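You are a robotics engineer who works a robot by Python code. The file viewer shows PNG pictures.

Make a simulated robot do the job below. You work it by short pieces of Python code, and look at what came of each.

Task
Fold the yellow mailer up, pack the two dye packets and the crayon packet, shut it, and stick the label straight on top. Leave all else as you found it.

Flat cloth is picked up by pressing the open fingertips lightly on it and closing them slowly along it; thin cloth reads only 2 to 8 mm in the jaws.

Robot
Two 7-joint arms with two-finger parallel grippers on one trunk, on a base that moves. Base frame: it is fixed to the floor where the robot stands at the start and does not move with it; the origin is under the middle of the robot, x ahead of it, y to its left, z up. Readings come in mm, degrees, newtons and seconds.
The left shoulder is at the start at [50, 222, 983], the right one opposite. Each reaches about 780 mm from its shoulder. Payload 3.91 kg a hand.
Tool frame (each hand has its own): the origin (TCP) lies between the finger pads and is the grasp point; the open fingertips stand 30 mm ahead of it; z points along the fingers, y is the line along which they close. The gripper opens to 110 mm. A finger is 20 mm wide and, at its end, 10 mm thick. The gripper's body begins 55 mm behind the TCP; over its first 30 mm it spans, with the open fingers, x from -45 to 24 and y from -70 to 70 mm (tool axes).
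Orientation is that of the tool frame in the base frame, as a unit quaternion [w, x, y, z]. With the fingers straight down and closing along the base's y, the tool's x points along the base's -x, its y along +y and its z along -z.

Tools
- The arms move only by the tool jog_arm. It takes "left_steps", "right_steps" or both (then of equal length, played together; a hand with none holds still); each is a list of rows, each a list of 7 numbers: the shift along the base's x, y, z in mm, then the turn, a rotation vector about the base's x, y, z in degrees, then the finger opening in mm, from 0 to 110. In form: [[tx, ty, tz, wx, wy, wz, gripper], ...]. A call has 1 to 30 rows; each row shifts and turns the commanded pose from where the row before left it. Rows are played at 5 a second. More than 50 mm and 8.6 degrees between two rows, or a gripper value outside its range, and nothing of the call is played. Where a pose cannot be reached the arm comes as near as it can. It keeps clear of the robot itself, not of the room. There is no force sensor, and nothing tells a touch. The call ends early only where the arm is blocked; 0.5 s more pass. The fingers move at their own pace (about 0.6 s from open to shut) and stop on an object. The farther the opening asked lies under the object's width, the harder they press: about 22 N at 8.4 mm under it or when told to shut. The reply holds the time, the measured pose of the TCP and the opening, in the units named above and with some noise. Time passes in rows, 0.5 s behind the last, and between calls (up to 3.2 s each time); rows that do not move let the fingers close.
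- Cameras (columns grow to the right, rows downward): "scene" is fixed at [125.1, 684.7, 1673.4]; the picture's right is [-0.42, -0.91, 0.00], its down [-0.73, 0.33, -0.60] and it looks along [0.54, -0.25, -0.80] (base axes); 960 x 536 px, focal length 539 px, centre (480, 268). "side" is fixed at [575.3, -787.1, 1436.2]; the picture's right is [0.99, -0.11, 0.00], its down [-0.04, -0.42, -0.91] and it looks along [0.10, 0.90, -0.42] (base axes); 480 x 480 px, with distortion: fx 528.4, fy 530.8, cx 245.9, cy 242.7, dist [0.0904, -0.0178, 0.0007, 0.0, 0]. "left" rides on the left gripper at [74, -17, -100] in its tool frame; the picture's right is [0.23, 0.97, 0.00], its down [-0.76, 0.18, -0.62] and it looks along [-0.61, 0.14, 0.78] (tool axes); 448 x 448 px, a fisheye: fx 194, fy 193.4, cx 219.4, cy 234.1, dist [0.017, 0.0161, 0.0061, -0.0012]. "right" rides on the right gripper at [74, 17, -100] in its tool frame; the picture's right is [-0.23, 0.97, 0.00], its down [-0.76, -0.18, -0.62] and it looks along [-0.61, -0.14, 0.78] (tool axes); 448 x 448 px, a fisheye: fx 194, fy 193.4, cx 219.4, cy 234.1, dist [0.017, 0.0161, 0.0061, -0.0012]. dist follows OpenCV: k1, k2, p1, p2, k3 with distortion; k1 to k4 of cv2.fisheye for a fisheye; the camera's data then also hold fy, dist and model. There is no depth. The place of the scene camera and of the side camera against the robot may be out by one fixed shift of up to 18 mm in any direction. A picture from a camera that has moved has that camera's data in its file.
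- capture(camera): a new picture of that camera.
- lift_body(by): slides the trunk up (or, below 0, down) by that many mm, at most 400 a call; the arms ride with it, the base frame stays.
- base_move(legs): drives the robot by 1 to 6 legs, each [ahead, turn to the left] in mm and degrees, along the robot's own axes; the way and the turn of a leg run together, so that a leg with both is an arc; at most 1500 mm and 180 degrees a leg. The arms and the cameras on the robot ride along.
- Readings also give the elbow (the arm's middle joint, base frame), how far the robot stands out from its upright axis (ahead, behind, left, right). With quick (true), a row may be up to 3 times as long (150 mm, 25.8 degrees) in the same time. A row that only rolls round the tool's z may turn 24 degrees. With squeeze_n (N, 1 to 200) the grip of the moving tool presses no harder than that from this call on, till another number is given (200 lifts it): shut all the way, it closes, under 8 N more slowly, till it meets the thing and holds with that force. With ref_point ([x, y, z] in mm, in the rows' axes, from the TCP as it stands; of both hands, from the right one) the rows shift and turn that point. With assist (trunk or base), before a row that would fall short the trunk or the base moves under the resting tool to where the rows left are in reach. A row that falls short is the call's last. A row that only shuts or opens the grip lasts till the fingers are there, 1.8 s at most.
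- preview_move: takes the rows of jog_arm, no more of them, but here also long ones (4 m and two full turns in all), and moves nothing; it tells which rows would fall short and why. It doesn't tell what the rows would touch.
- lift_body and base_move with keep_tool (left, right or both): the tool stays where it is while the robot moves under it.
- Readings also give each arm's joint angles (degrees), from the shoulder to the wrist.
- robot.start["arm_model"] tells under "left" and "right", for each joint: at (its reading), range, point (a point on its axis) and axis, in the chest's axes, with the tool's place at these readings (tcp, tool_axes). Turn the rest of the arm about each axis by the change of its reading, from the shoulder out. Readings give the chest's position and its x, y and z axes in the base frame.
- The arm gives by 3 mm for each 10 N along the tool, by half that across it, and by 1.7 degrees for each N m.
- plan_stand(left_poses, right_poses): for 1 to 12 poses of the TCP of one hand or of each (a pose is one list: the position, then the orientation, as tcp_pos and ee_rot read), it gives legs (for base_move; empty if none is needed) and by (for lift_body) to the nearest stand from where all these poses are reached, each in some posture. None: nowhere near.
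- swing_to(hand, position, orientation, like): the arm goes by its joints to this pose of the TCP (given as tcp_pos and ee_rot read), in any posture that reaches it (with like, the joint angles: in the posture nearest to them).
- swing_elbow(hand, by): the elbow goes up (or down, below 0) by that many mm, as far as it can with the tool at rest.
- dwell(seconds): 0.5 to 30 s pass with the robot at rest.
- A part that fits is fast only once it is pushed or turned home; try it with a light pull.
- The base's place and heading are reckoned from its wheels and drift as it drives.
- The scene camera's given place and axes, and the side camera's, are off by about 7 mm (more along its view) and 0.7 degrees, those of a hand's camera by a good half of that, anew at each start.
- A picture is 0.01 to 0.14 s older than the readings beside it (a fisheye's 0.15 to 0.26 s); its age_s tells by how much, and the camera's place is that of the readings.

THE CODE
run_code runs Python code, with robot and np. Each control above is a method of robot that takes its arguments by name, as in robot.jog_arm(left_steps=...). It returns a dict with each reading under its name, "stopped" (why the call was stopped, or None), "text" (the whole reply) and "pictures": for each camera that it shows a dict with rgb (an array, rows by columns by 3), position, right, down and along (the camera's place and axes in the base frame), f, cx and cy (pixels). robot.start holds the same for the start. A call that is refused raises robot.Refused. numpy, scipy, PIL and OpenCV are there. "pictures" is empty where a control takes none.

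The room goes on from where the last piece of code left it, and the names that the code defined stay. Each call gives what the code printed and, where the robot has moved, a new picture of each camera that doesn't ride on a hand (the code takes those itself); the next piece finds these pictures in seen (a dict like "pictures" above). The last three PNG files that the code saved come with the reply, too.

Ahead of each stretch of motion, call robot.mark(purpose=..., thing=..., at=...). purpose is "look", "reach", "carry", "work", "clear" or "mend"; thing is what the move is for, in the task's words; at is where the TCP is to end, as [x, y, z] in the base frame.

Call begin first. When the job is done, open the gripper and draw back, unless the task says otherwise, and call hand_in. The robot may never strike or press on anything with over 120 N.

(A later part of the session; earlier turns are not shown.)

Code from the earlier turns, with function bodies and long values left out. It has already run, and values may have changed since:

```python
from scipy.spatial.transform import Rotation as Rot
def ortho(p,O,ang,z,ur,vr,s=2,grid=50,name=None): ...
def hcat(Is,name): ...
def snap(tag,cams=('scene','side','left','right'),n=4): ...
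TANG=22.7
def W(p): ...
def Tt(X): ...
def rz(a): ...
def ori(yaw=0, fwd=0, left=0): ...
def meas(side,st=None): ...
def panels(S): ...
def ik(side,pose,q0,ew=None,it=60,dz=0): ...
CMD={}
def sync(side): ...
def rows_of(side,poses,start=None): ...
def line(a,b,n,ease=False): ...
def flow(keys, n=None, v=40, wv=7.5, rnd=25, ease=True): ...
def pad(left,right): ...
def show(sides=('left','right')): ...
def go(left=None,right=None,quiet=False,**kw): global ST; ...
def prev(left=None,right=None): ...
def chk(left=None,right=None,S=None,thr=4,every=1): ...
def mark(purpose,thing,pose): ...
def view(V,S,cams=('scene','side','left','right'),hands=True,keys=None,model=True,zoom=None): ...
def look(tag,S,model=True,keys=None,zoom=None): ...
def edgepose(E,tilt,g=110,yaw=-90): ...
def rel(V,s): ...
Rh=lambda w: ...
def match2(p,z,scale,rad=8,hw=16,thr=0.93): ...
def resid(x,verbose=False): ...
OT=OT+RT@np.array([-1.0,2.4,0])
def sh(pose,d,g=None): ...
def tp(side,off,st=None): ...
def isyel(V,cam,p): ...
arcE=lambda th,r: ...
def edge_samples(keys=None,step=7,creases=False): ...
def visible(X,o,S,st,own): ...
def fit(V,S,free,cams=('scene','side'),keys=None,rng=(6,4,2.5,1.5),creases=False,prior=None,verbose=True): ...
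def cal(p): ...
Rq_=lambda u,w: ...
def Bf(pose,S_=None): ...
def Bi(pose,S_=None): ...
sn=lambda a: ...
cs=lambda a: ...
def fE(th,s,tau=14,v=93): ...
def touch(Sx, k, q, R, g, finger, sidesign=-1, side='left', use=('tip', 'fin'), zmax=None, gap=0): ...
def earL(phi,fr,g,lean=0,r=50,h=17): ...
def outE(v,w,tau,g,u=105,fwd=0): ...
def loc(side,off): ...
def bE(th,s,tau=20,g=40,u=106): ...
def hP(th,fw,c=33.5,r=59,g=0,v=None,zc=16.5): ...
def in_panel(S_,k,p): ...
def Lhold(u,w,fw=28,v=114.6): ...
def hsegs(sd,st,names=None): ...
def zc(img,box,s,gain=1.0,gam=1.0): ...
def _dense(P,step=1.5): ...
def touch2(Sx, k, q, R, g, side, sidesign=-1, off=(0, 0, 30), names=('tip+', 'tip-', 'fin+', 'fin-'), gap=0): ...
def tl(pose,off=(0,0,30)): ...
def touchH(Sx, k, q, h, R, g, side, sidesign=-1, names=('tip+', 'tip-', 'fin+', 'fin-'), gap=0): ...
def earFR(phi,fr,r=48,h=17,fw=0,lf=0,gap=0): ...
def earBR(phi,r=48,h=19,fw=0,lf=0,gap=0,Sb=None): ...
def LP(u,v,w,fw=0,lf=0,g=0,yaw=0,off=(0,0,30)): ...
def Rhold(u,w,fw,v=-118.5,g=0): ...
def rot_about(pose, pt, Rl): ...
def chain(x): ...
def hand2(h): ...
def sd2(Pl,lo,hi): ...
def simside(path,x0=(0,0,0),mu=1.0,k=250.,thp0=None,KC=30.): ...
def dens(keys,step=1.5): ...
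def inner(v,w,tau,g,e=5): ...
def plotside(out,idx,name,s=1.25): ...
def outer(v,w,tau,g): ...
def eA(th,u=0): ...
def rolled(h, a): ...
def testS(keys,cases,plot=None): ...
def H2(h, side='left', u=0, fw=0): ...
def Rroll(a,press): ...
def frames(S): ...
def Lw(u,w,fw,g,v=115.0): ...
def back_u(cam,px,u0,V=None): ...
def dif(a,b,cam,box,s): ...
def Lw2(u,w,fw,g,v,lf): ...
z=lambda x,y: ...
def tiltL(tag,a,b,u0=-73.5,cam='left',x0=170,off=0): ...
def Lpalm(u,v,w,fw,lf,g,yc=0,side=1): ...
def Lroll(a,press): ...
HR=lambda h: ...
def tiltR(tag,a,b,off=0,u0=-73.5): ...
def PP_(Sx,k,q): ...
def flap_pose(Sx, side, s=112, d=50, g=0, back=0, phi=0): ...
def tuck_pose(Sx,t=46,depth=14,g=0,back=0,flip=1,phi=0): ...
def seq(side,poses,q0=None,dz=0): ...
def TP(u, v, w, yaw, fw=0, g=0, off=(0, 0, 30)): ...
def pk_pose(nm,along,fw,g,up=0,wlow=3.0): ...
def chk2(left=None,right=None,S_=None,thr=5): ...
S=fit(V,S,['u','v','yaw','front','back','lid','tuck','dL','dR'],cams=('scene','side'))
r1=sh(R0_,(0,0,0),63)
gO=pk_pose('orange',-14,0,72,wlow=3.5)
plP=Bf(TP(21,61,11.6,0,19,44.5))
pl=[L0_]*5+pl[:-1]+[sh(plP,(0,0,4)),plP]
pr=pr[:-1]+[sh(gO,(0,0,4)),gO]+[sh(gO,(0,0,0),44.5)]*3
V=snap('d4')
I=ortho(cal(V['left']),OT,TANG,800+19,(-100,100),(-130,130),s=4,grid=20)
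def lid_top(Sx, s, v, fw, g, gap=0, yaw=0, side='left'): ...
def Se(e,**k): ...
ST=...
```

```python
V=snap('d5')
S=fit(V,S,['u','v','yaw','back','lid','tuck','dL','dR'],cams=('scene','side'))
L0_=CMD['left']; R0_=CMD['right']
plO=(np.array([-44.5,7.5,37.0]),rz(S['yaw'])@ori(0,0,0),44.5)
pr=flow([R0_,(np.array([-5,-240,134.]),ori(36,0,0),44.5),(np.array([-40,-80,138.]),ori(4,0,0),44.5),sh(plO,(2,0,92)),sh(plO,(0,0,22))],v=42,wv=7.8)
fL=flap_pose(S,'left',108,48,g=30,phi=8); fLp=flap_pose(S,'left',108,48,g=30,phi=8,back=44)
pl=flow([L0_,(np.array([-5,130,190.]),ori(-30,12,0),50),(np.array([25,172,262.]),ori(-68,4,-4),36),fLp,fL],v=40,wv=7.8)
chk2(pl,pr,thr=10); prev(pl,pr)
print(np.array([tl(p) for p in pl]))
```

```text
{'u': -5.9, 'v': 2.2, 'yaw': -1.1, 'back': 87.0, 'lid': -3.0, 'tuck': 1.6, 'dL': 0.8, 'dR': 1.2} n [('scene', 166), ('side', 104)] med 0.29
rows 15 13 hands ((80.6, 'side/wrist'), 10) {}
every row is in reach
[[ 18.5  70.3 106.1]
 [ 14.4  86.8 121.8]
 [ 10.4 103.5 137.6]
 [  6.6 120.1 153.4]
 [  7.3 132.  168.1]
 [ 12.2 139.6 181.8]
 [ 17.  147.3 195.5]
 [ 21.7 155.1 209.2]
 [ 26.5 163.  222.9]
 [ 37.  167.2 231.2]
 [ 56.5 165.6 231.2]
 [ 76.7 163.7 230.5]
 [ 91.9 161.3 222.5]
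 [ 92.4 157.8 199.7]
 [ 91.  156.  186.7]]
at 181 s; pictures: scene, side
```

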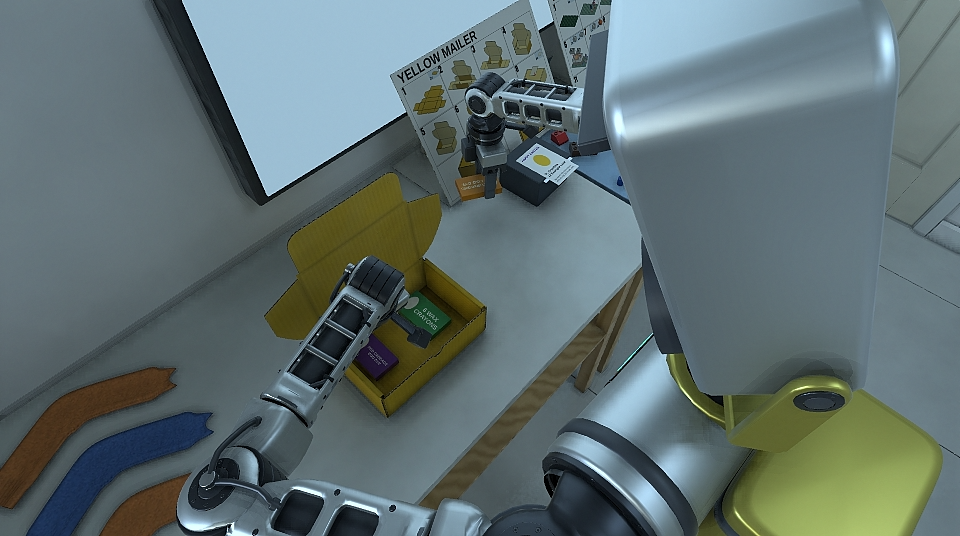

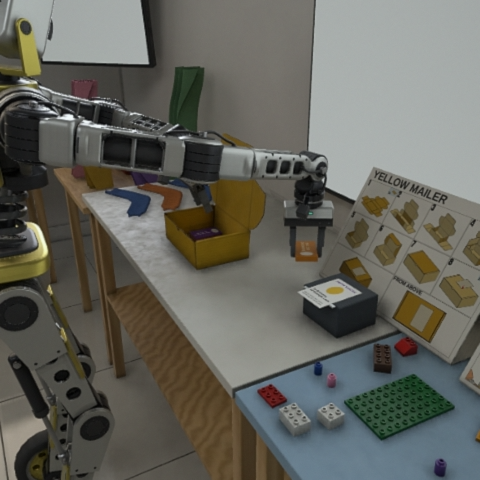

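```python
mark('carry','orange dye packet',plO)
go(pl,pr)
V=snap('d6')
hcat([zc(V['left']['rgb'],(0,0,448,448),2,1.4),zc(V['right']['rgb'],(0,0,448,448),2,1.6)],'a6.png')
pr_=cal(V['right']); m=meas('right'); zt=m[0][2]-31.7+16
I=ortho(pr_,OT,TANG,800+19,(-100,80),(-110,110),s=4,grid=20); I2=ortho(pr_,OT,TANG,800+zt,(-100,80),(-110,110),s=4,grid=20)
hcat([zc(np.array(i),(0,0,880,720),1,2) for i in (I,I2)],'b6.png')
```

```text
["left joints allow a turn about the tool's z of: [110.0, -230.0]", "right joints allow a turn about the tool's z of: [100.0, -240.0]"]
t 184.0 chest [-483.  -16.  420.]
left tcp [ 90.9 160.3 214. ] err [-0.4 -0.2 -2.2] rot err [ 0.2  0.  -0. ] g 29.9 q [83, 28, -79, 56, 90, -94, -59] elb [-147.  312.  389.]
right tcp [-44.1   6.5  57.2] err [ 0.4 -1.  -1.8] rot err [0.  0.  0.2] g 51.0 q [72, 2, -99, 71, 76, -75, 70] elb [-157. -248.  326.]
at 184 s; pictures: scene, side, a6.png, b6.png
```

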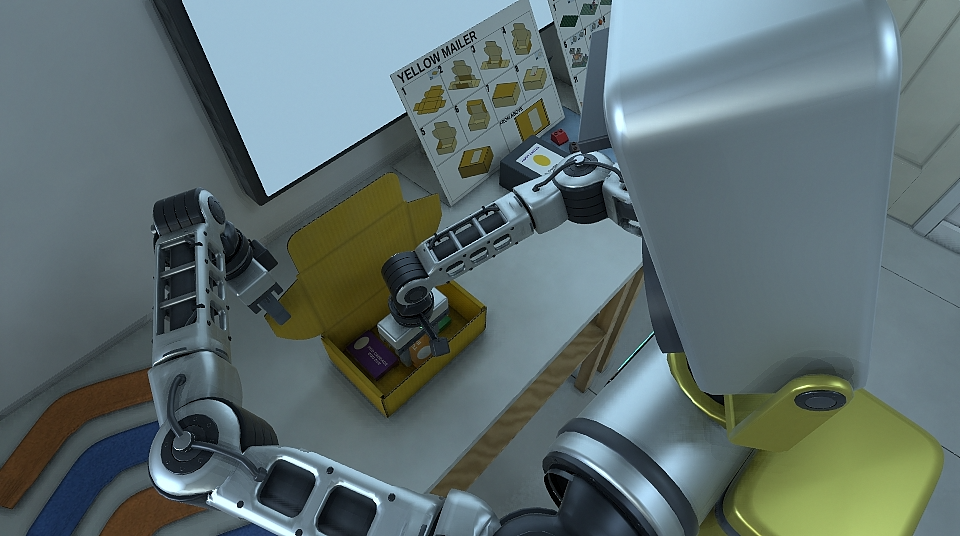

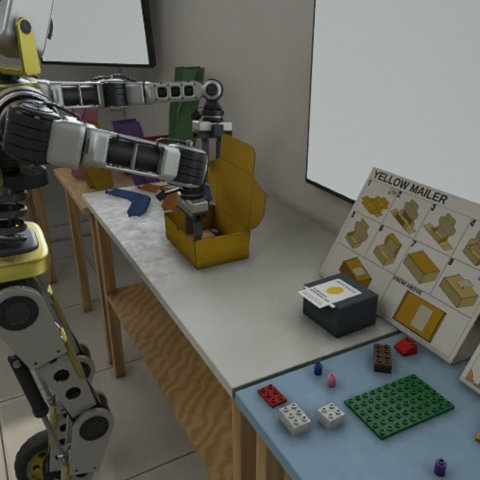

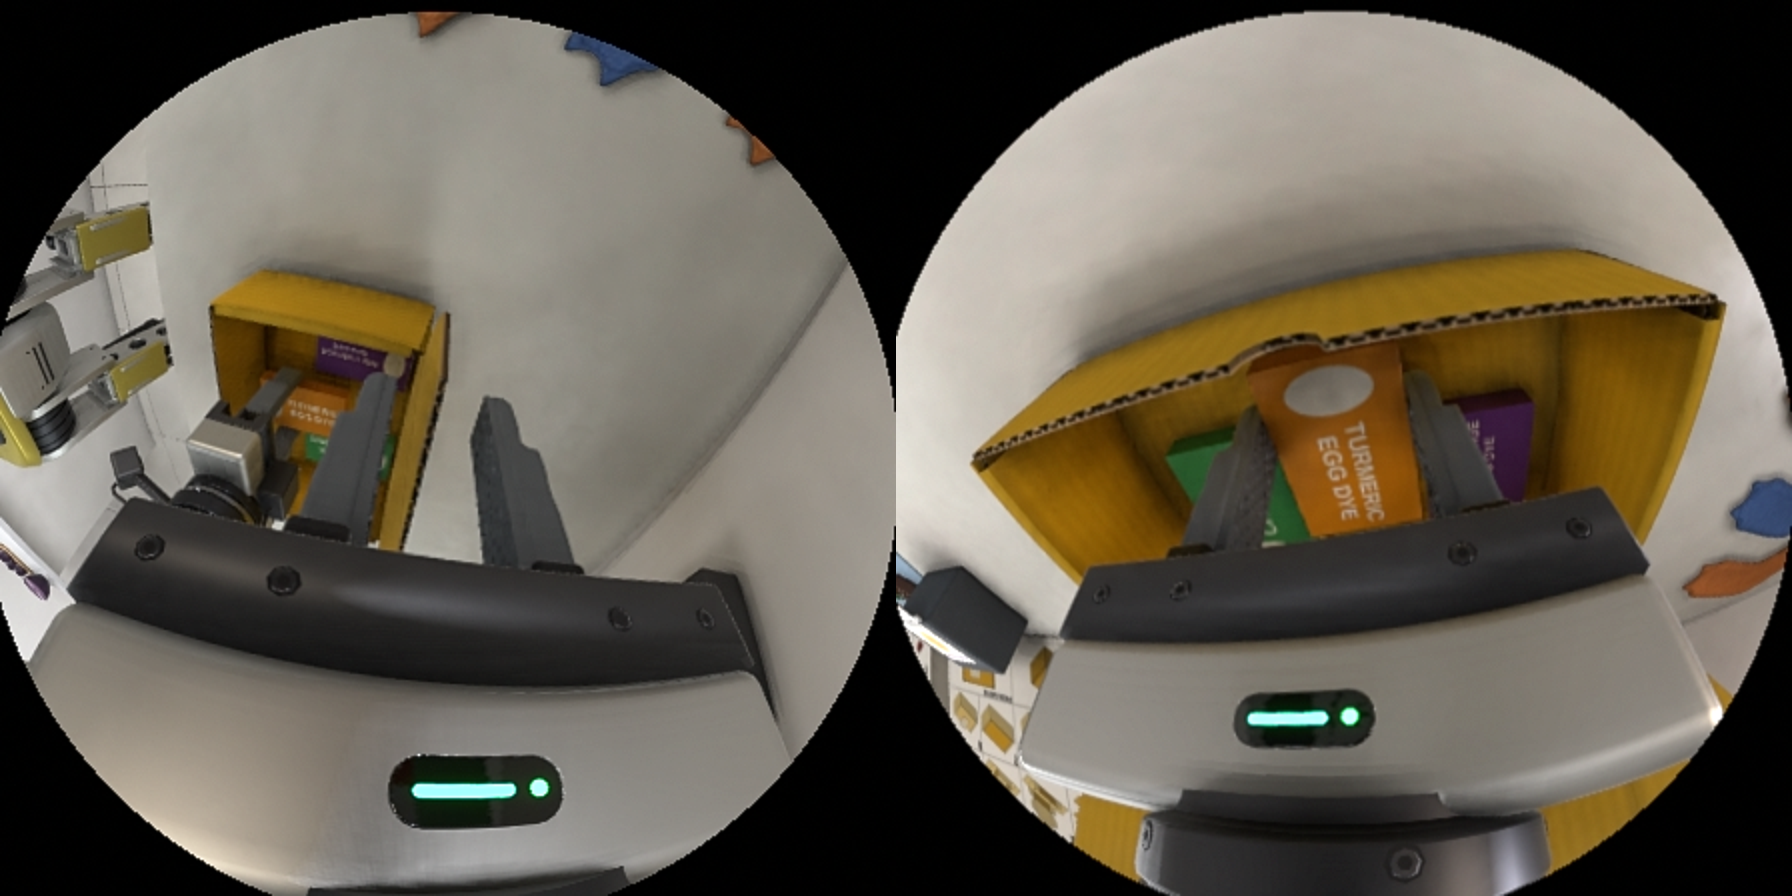

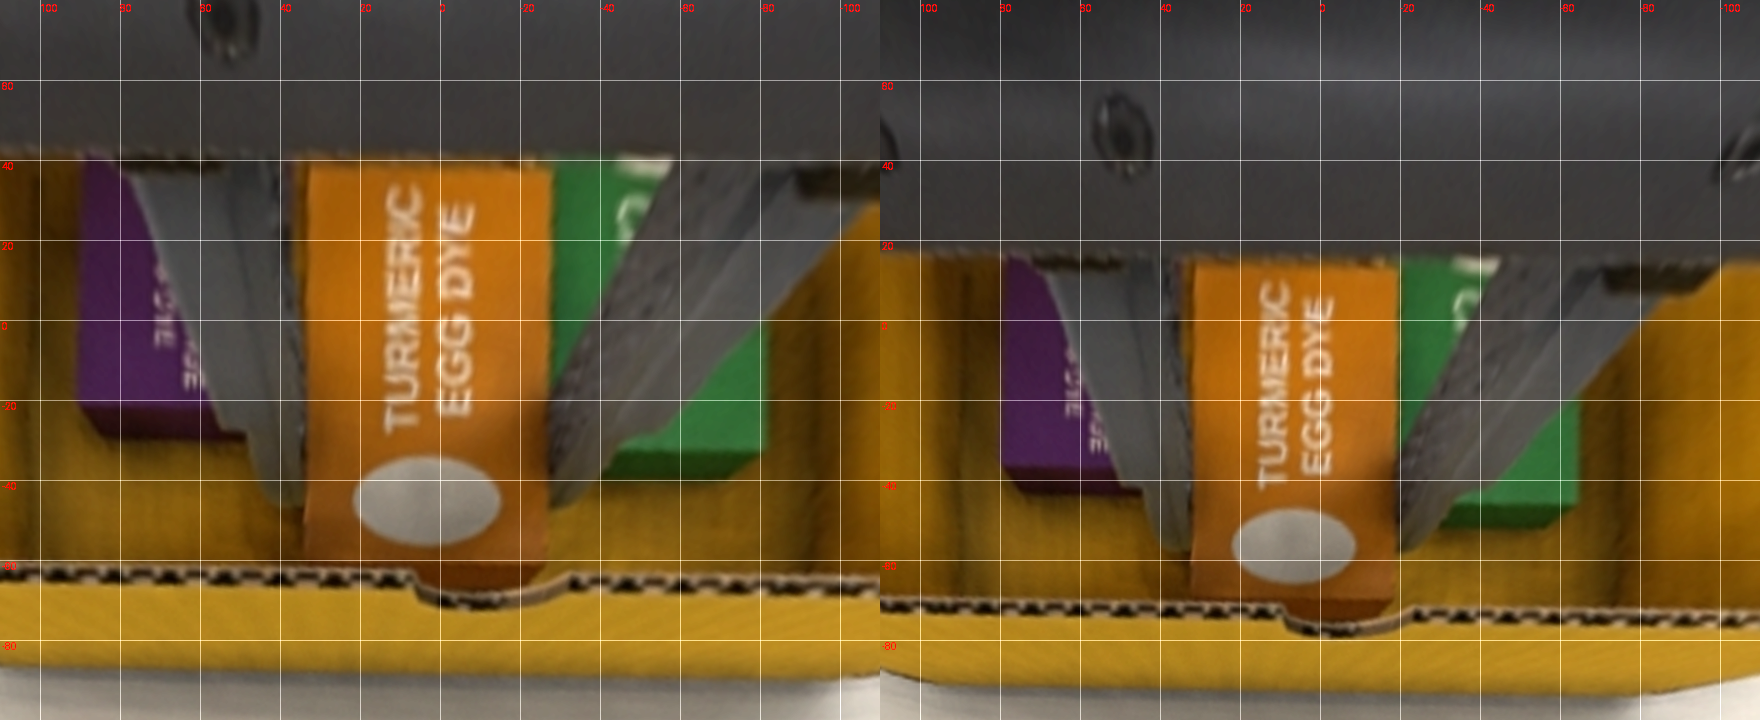

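```python
R0_=CMD['right']
pO=sh(R0_,(-1,2.8,-21.6))
p1=[sh(R0_,(-1,2.8,-9)),sh(pO,(0,0,4)),pO,sh(pO,(0,0,0),57.5)]
fR=flap_pose(S,'right',108,48,g=30,phi=8); fRp=flap_pose(S,'right',108,48,g=30,phi=8,back=44)
r1=p1[-1]
pr=flow([r1,sh(r1,(2,0,90)),(np.array([-25,-95,200.]),ori(30,4,0),50),(np.array([22,-166,262.]),ori(68,2,4),36),fRp,sh(fR,(0,0,1))],v=42,wv=7.8)
chk2(None,p1+pr,thr=10)
print(np.array([tl(p) for p in pr]).tolist())
mark('carry','orange dye packet',pO)
go(None,p1)
if ST['right_gripper_width']>55 and ST['stopped'] is None:
    mark('reach','right dust flap of the mailer',fR)
    go(None,pr)
V=snap('d7')
hcat([zc(V['left']['rgb'],(0,0,448,448),2,1.4),zc(V['right']['rgb'],(0,0,448,448),2,1.4)],'a7.png')
```

```text
rows 0 20 hands ((96.0, 'side/wrist'), 5) {'r:tip+/base': (5.4, 2), 'r:tip-/base': (5.4, 2), 'r:tip+/table': (7.4, 2), 'r:tip-/table': (7.4, 2)}
[[-39.2, 7.3, 32.6], [-38.3, 7.3, 74.5], [-35.2, -4.9, 105.4], [-29.5, -30.9, 123.8], [-23.9, -57.1, 142.0], [-18.2, -83.2, 160.1], [-10.6, -103.7, 175.8], [-0.8, -117.8, 188.6], [8.9, -131.7, 201.4], [18.6, -145.7, 214.1], [28.5, -159.5, 226.7], [46.2, -164.6, 231.6], [69.8, -163.3, 230.8], [90.1, -161.6, 225.4], [92.2, -158.1, 202.2], [90.7, -156.0, 187.7]]
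["right joints allow a turn about the tool's z of: [140.0, -240.0]"]
t 185.0 chest [-483.  -16.  420.]
left tcp [ 90.7 160.5 214.4] err [-0.7  0.1 -1.8] rot err [ 0.2  0.  -0. ] g 29.9 q [83, 28, -79, 56, 90, -94, -59] elb [-147.  312.  389.]
right tcp [-46.2   8.5  36.5] err [-0.7 -1.8 -0.9] rot err [-0.1  0.   0.2] g 57.4 q [70, 1, -100, 68, 74, -74, 70] elb [-164. -240.  314.]
["right joints allow a turn about the tool's z of: [230.0, -110.0]"]
t 188.8 chest [-483.  -16.  420.]
left tcp [ 90.7 160.5 214.4] err [-0.7  0.1 -1.8] rot err [ 0.2  0.  -0. ] g 29.9 q [84, 28, -81, 56, 92, -93, -59] elb [-146.  311.  394.]
right tcp [  86.5 -162.2  216.1] err [ 1.9 -2.4 -1.2] rot err [ 0.3 -0.   0.3] g 30.8 q [87, 16, -86, 49, 95, -91, -57] elb [-153. -317.  405.]
at 189 s; pictures: scene, side, a7.png
```

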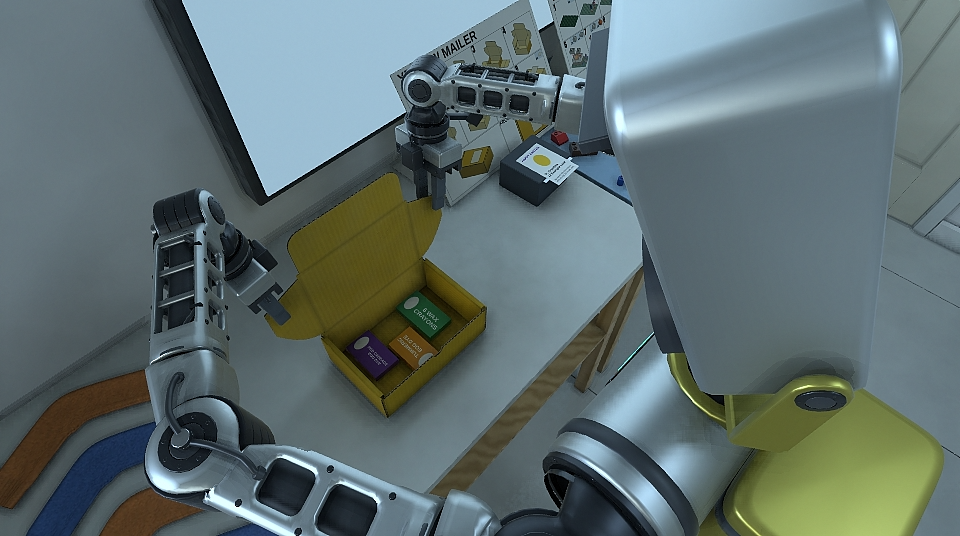

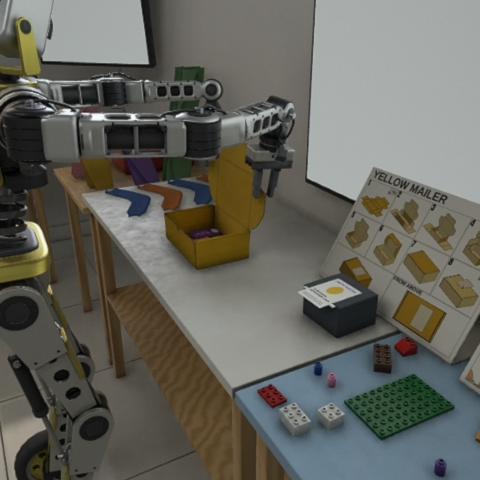

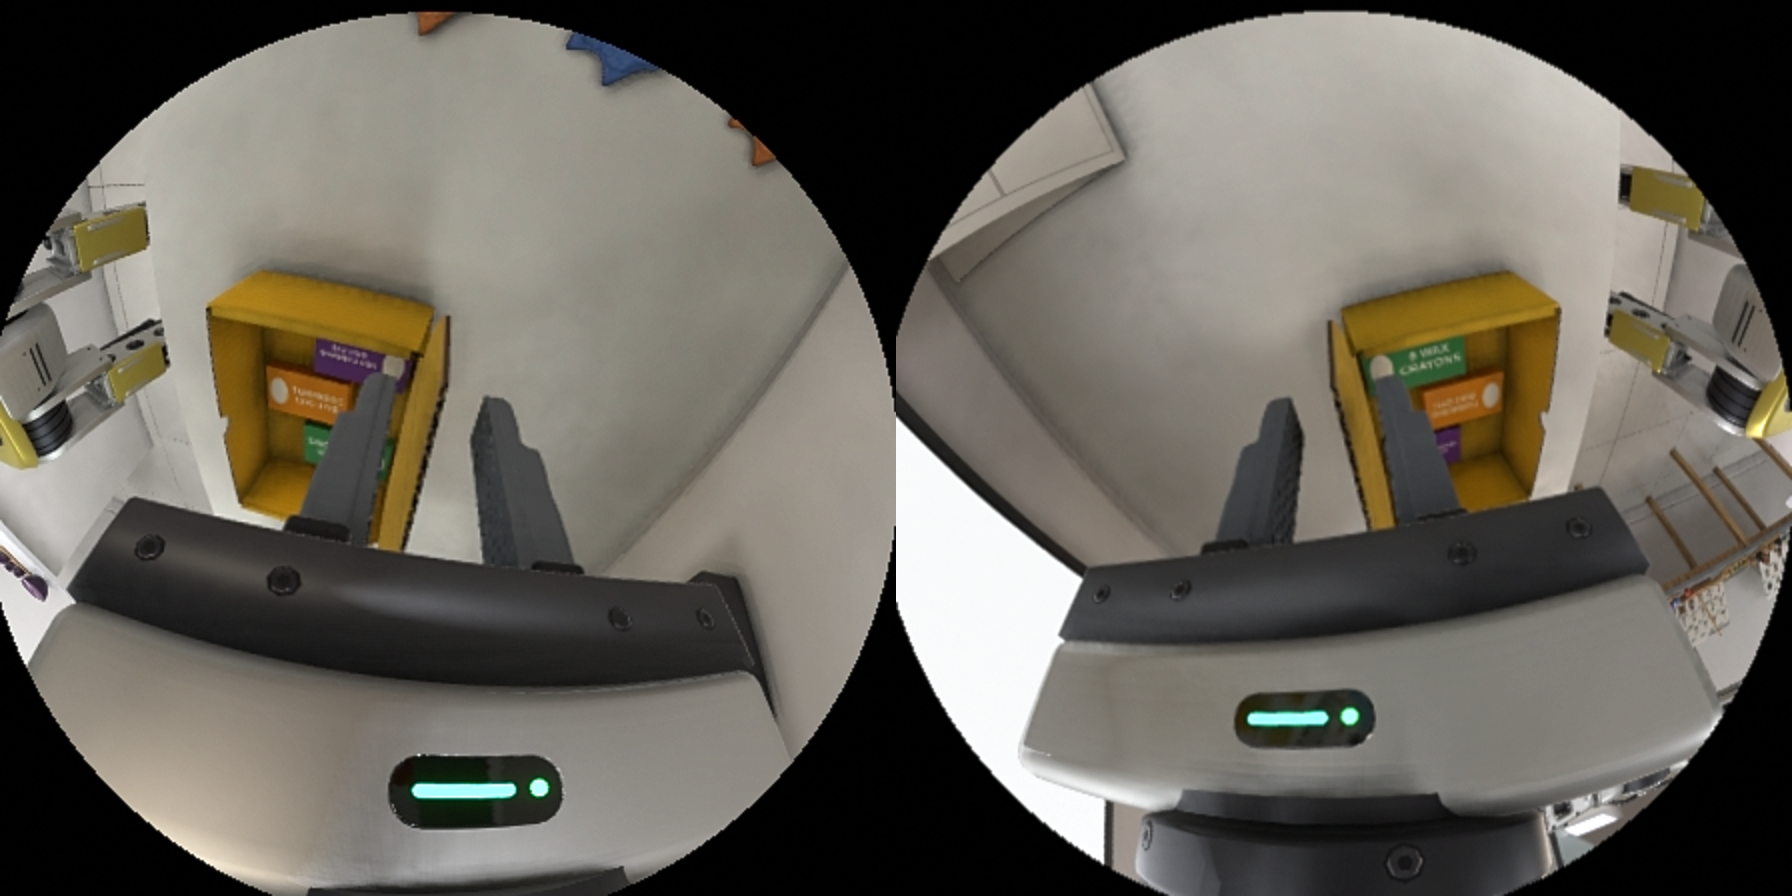

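```python
Sa=fit(V,S,['u','v','yaw','front','back','lid','tuck','dL','dR'],cams=('scene','side','left','right'))
SL=fit(V,Sa,['u','v','yaw','front','back','lid'],cams=('left',))
SR=fit(V,Sa,['u','v','yaw','front','back','lid'],cams=('right',))
Is=view(V,Sa,hands=False,zoom={'left':((90,120,270,300),5),'right':((180,120,360,300),5),'scene':((250,160,500,430),3.6),'side':((150,125,290,280),6)})
hcat(Is[2:],'a8.png'); hcat(Is[:2],'b8.png')
for sd,k in(('left','dL'),('right','dR')):
    Rk,tk=frames(Sa)[k]; m=meas(sd); print(sd,(Rk.T@(m[0]+m[1][:,2]*30-tk)-[154.3,0,0]).round(1))
```

```text
{'u': -9.2, 'v': 3.1, 'yaw': -1.0, 'front': 86.6, 'back': 85.7, 'lid': -2.2, 'tuck': 1.6, 'dL': -0.4, 'dR': 0.2} n [('scene', 177), ('side', 116), ('left', 102), ('right', 79)] med 0.32
{'u': -16.7, 'v': -1.0, 'yaw': -3.7, 'front': 90.8, 'back': 82.0, 'lid': 3.8} n [('left', 88)] med 0.29
{'u': -14.2, 'v': 5.9, 'yaw': 1.0, 'front': 88.8, 'back': 87.7, 'lid': -5.4} n [('right', 80)] med 0.27
left [106.4 155.    0.4]
right [ 108.3 -159.3   -1.5]
at 189 s; pictures: a8.png, b8.png
```

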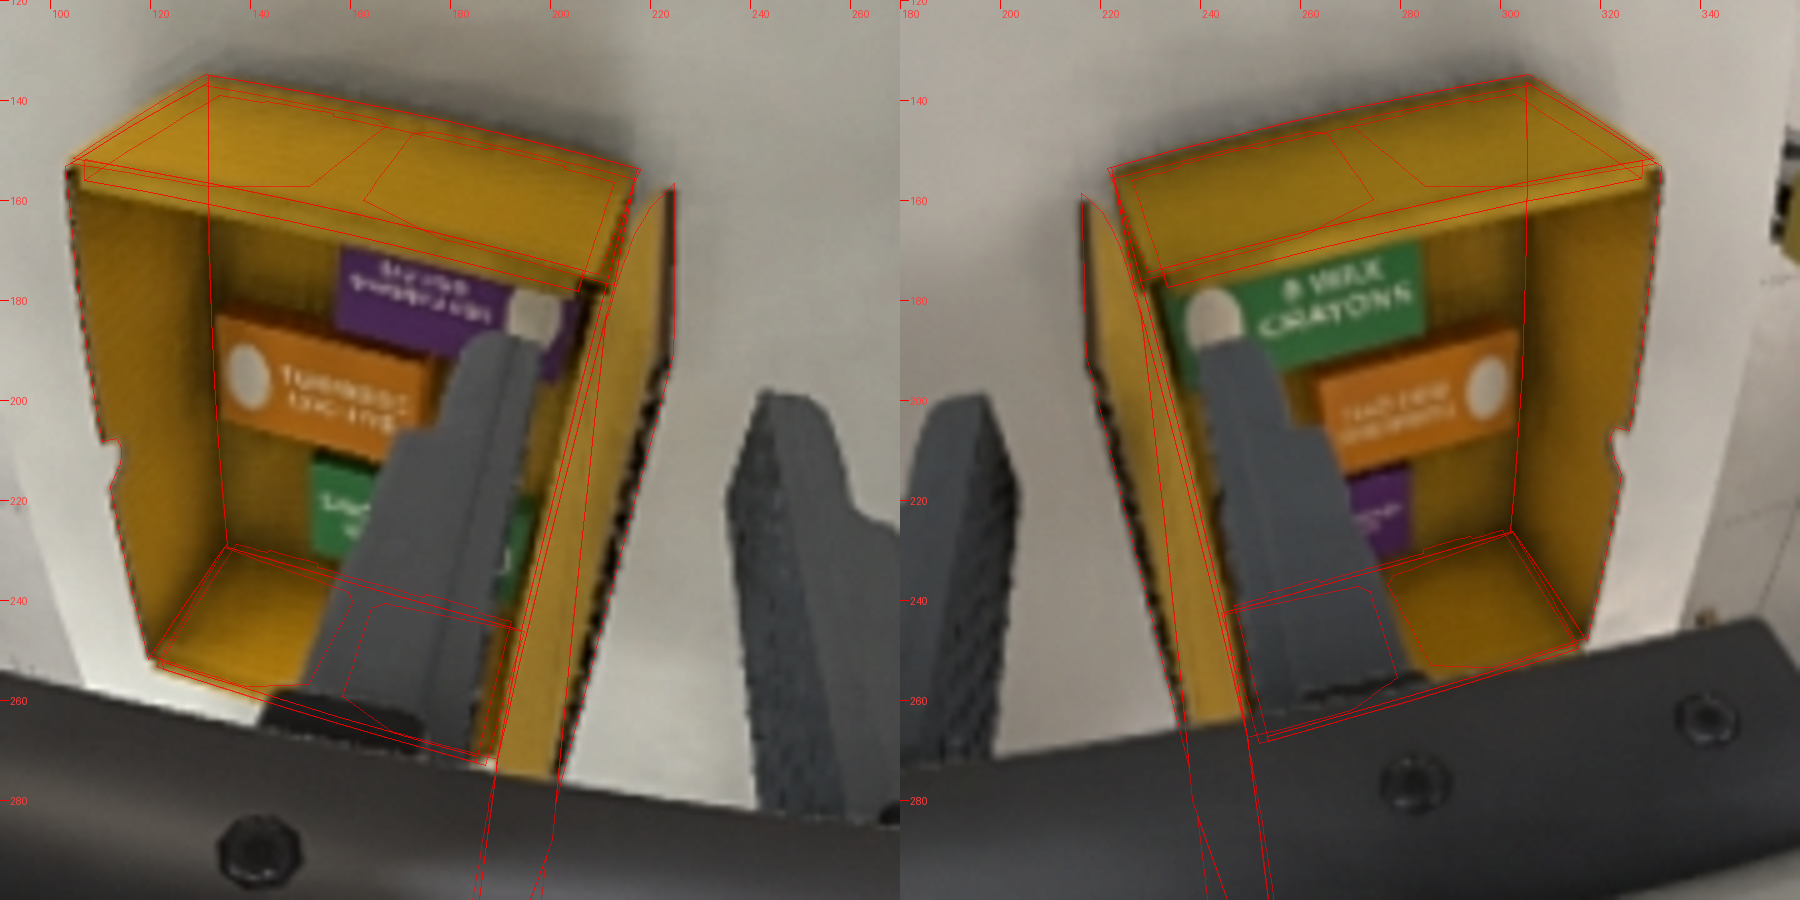

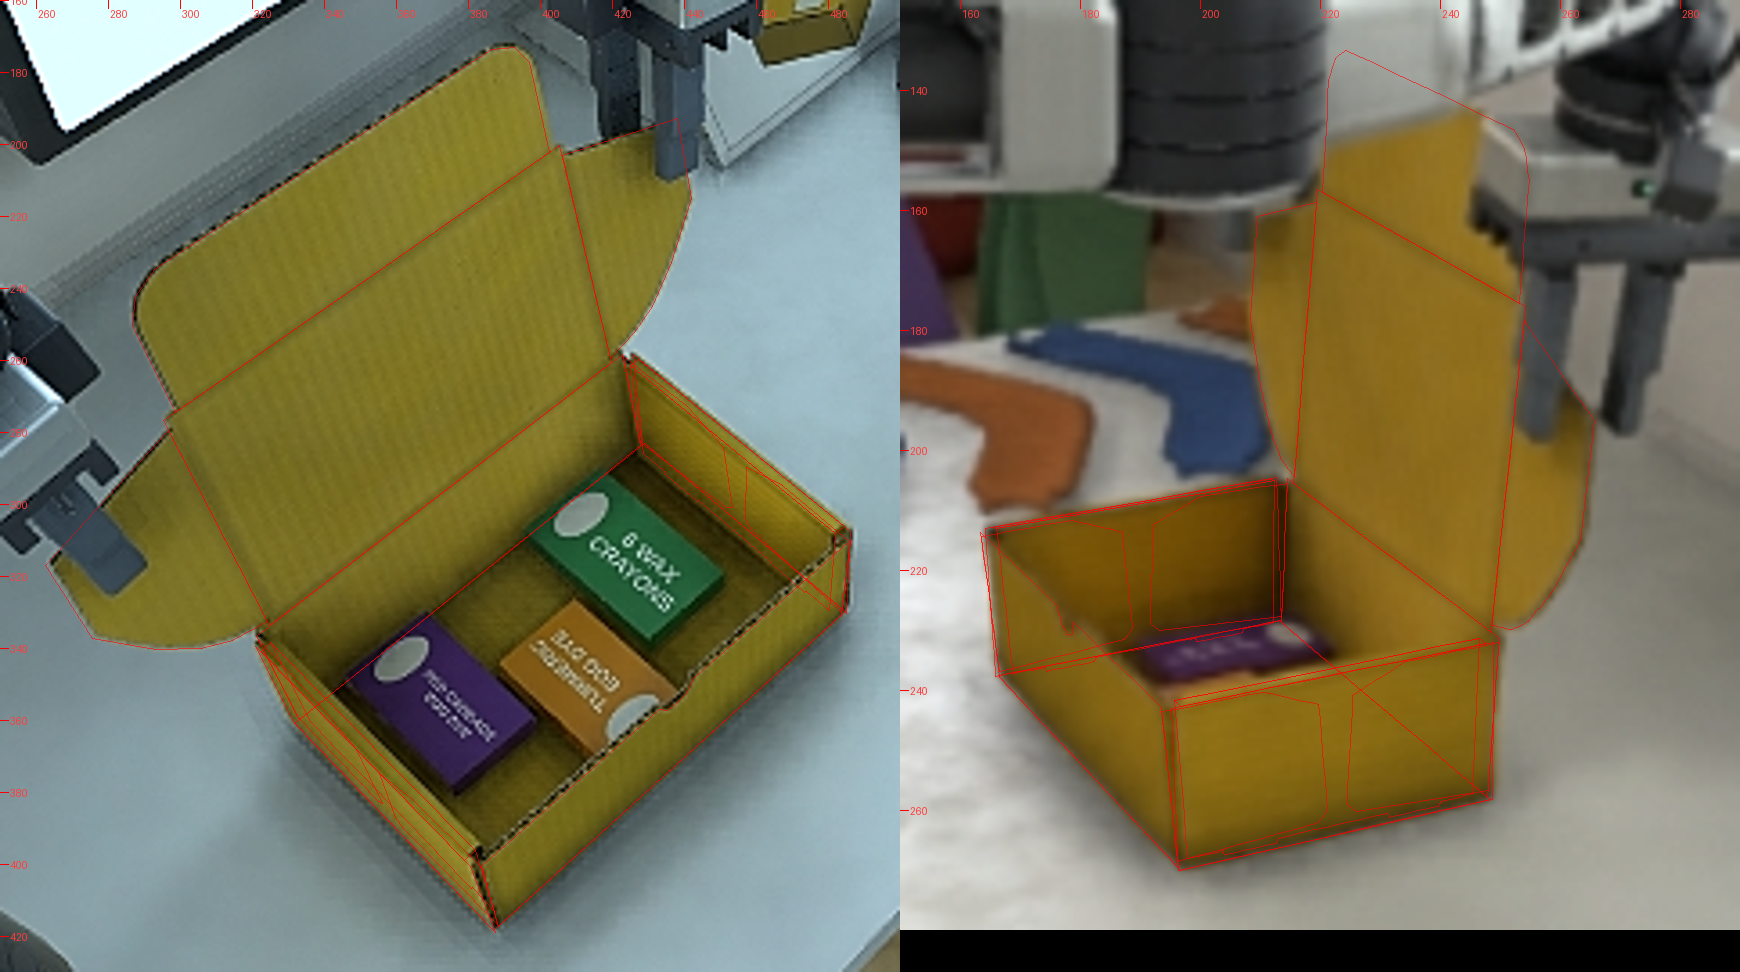

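```python
S=dict(Sa)
def attach(side,k,Sx,center=True):
    # pose of the hand in the panel's frame, from the readings; bias keeps the command continuous
    Rk,tk=frames(Sx)[k]; m=meas(side); p=Rk.T@(m[0]-tk); R=Rk.T@CMD[side][1]
    if center: p[2]-= (p+R[:,2]*20)[2]
    return dict(k=k,p=p,R=R,bias=CMD[side][0]-m[0])
def held(A,Sx,g=0,bias=1.0):
    Rk,tk=frames(Sx)[A['k']]; return (Rk@A['p']+tk+A['bias']*bias,Rk@A['R'],g)
AL=attach('left','dL',S); AR=attach('right','dR',S)
print(AL['bias'].round(1),AR['bias'].round(1))
e0=180-S['back']-S['lid']; print('e0',e0)
fl=[3,8,15,22.5,30,37.5,45,52.5,60,67.5,75,82,88,93,96,96,96,96,96]
es=[e0]*12+[e0-1,e0-4,e0-9,e0-16,e0-22,70,68]
SS=[Se(e,dL=f,dR=f) for f,e in zip(fl,es)]
pl=[held(AL,S)]*3+[held(AL,s) for s in SS]; pr=[held(AR,S)]*3+[held(AR,s) for s in SS]
chk2(pl,pr,[S]*3+SS,thr=3); prev(pl,pr)
print(max(np.degrees(Rot.from_matrix(b[1]@a[1].T).magnitude()) for a,b in zip(pl,pl[1:])))
```

```text
[ 0.7 -0.1  1.8] [-1.9  2.4  1.2]
e0 96.45
rows 22 22 hands ((76.3, 'body/body'), 17) {'l:tip+/dL': (-1.2, 20), 'l:tip-/dL': (-1.4, 0), 'l:fin+/dL': (-0.9, 18), 'l:fin-/dL': (-1.2, 0), 'r:tip+/dR': (1.1, 0), 'r:tip-/dR': (-4.0, 9), 'r:fin+/dR': (1.6, 0), 'r:fin-/dR': (0.5, 0)}
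every row is in reach
7.500000000000007
at 189 s; pictures: scene, side
```

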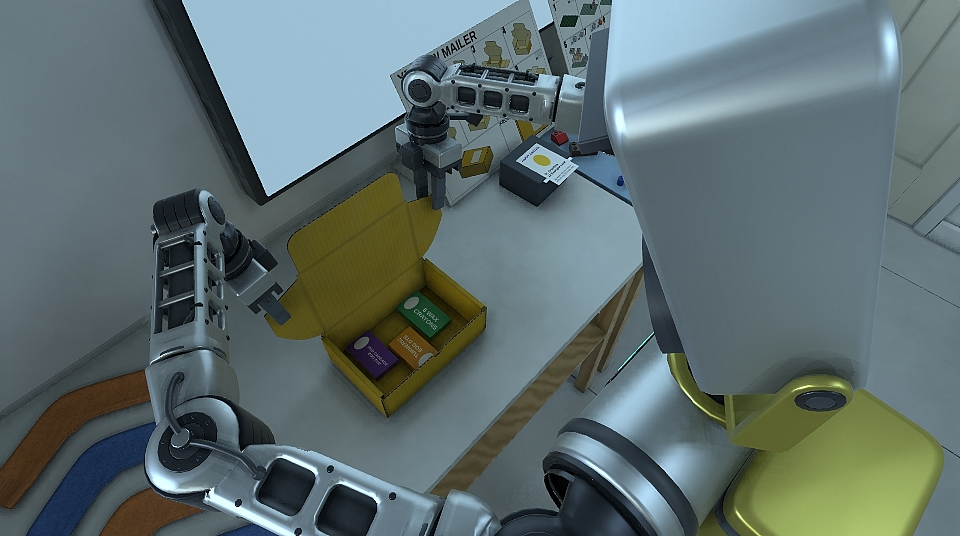

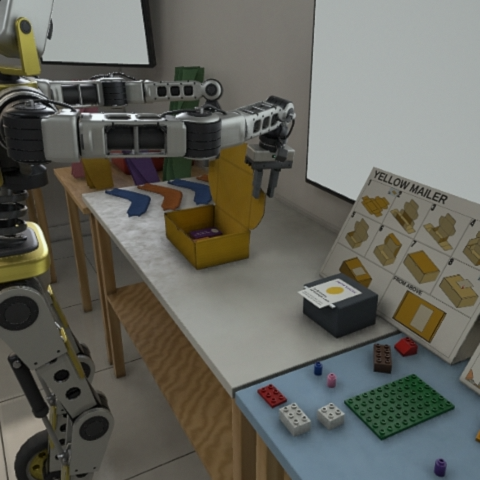

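```python
pl=pl[:1]+pl; pr=pr[:1]+pr
mark('work','dust flaps and lid of the yellow mailer',pr[-1])
go(pl,pr)
V=snap('d8')
S=dict(SS[-1])
hcat([zc(V['left']['rgb'],(0,0,448,448),2,1.4),zc(V['right']['rgb'],(0,0,448,448),2,1.4)],'a9.png')
Is=view(V,S,hands=False,zoom={'scene':((290,200,540,440),4),'side':((130,125,290,280),6)})
hcat(Is[:2],'b9.png')
```

```text
["left joints allow a turn about the tool's z of: [290.0, -150.0]", "right joints allow a turn about the tool's z of: [140.0, -290.0]"]
t 193.8 chest [-483.  -16.  420.]
left tcp [-20.5 105.1 188.3] err [ 2.2 -0.6  0.2] rot err [ 0.1 -0.4 -0.3] g 2.5 q [78, 43, -90, 120, 48, -83, 88] elb [-192.  383.  371.]
right tcp [-29.2 -95.4 186.8] err [ 4.5  0.7 -0.7] rot err [ 0.  -0.1  0.1] g 2.1 q [89, 27, -102, 113, 54, -79, 98] elb [-171. -369.  412.]
at 194 s; pictures: scene, side, a9.png, b9.png
```

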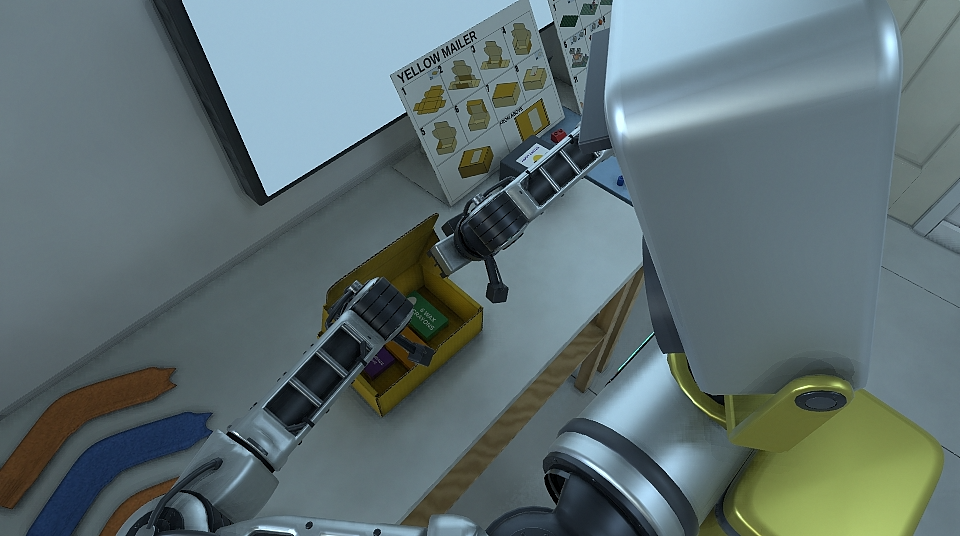

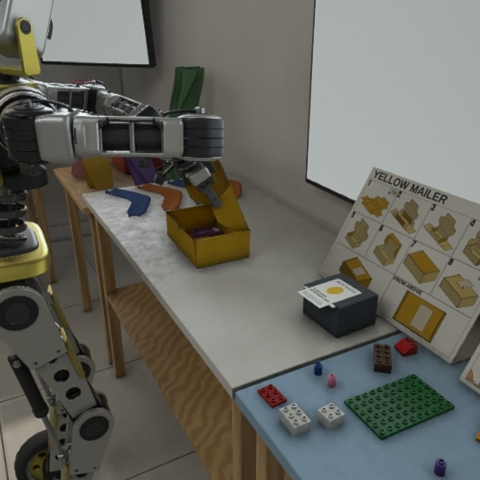

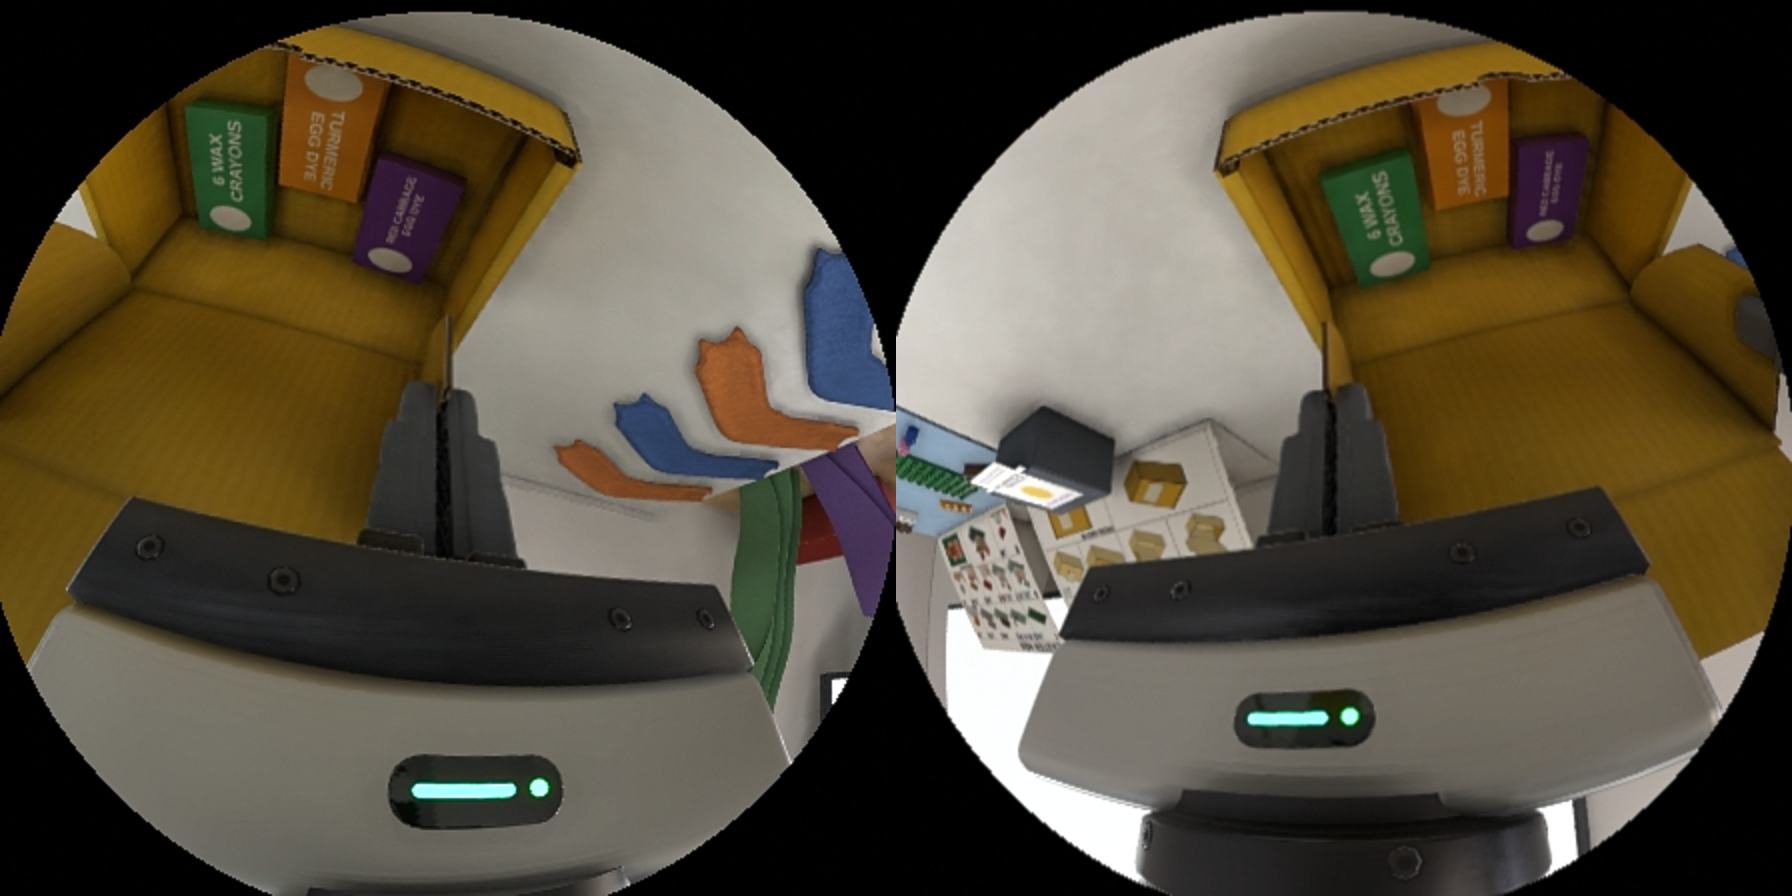

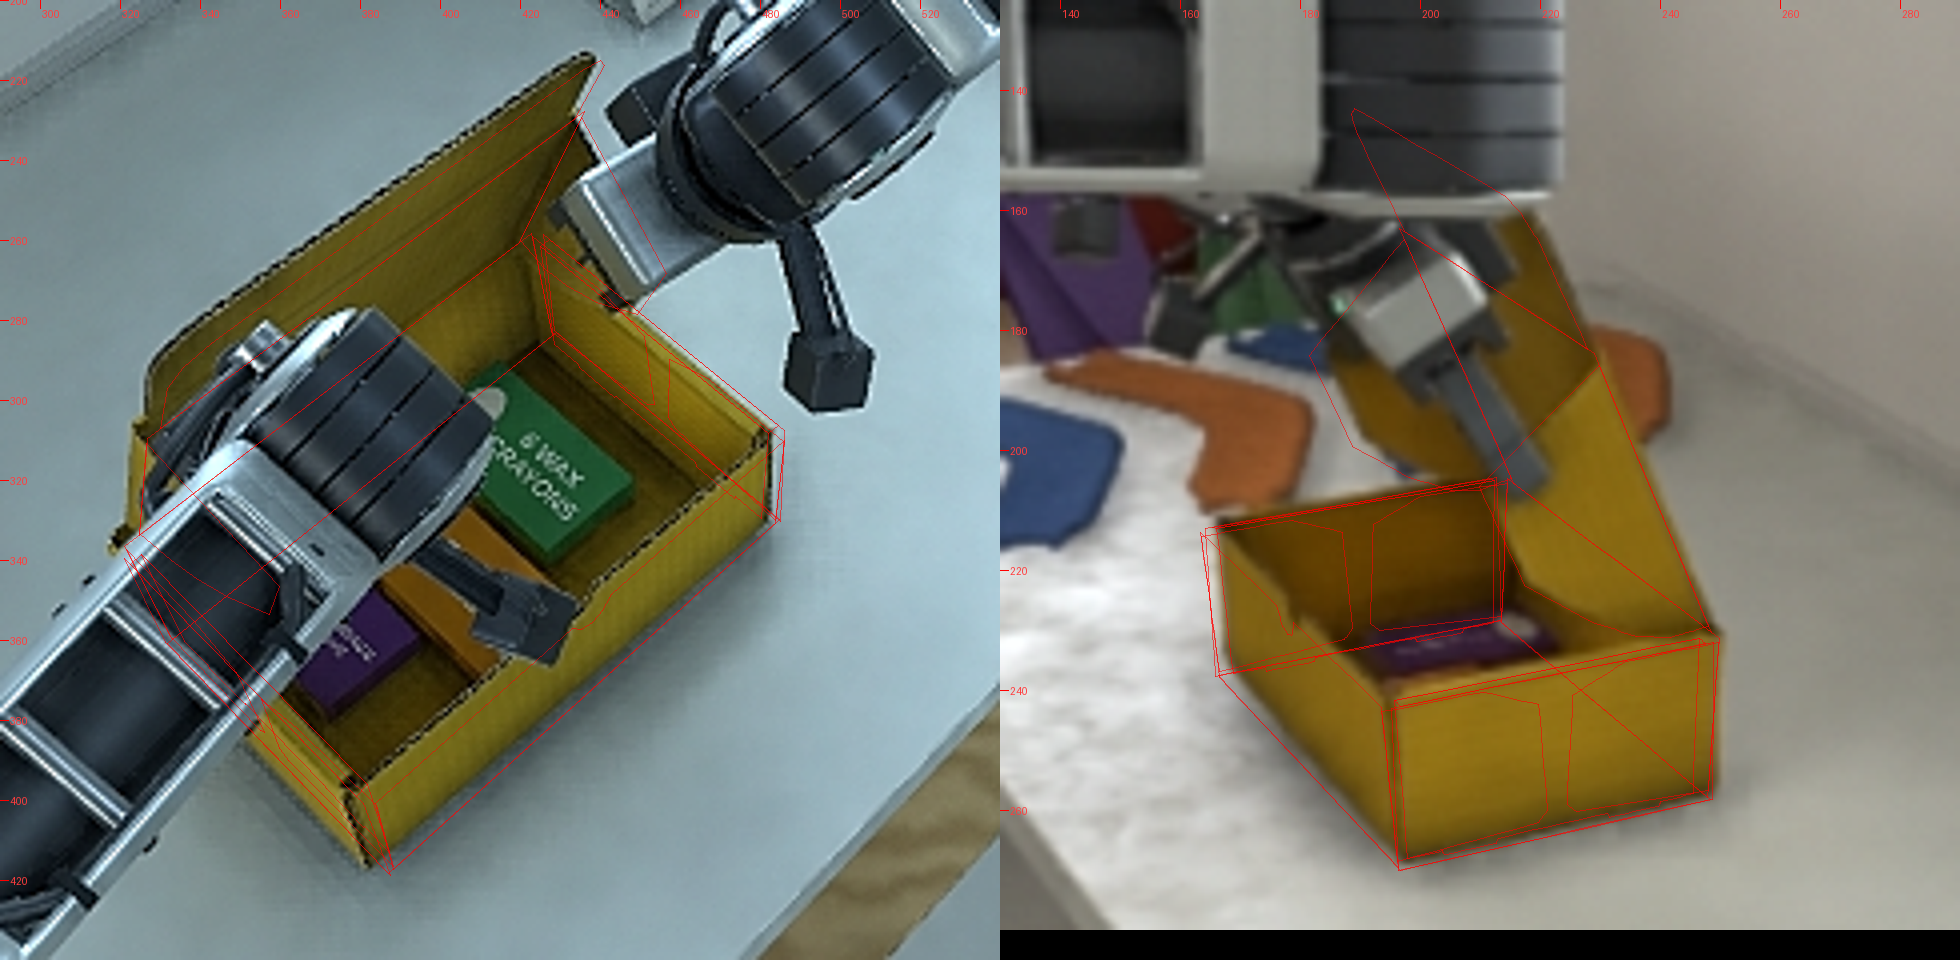

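```python
S1_=fit(V,dict(S,u=S['u']+5,v=S['v']+4),['u','v','yaw','lid','tuck','dL','dR'],cams=('scene','side','left','right'))
S1b=fit(V,S1_,['u','v','yaw','front','back','lid','tuck','dL','dR'],cams=('scene','side','left','right'))
Is=view(V,S1b,hands=False,zoom={'left':((0,10,300,230),3.2),'right':((148,10,448,230),3.2),'scene':((290,200,540,440),4),'side':((130,125,290,280),6)})
hcat(Is[2:],'a10.png'); hcat(Is[:2],'b10.png')
hcat([zc(V['left']['rgb'],(190,130,260,210),7,1.8),zc(V['right']['rgb'],(180,130,250,210),7,1.8),zc(V['left']['rgb'],(10,90,90,170),6,2.2),zc(V['right']['rgb'],(345,95,425,175),6,2.2)],'c10.png')
```

```text
{'u': -2.4, 'v': 7.7, 'yaw': -2.0, 'lid': 27.1, 'tuck': -3.3, 'dL': 98.3, 'dR': 92.6} n [('scene', 93), ('side', 111), ('left', 84), ('right', 88)] med 0.41
{'u': -1.2, 'v': 7.6, 'yaw': -2.2, 'front': 85.7, 'back': 86.0, 'lid': 27.2, 'tuck': -4.0, 'dL': 98.1, 'dR': 92.6} n [('scene', 92), ('side', 113), ('left', 87), ('right', 89)] med 0.36
at 194 s; pictures: a10.png, b10.png, c10.png
```

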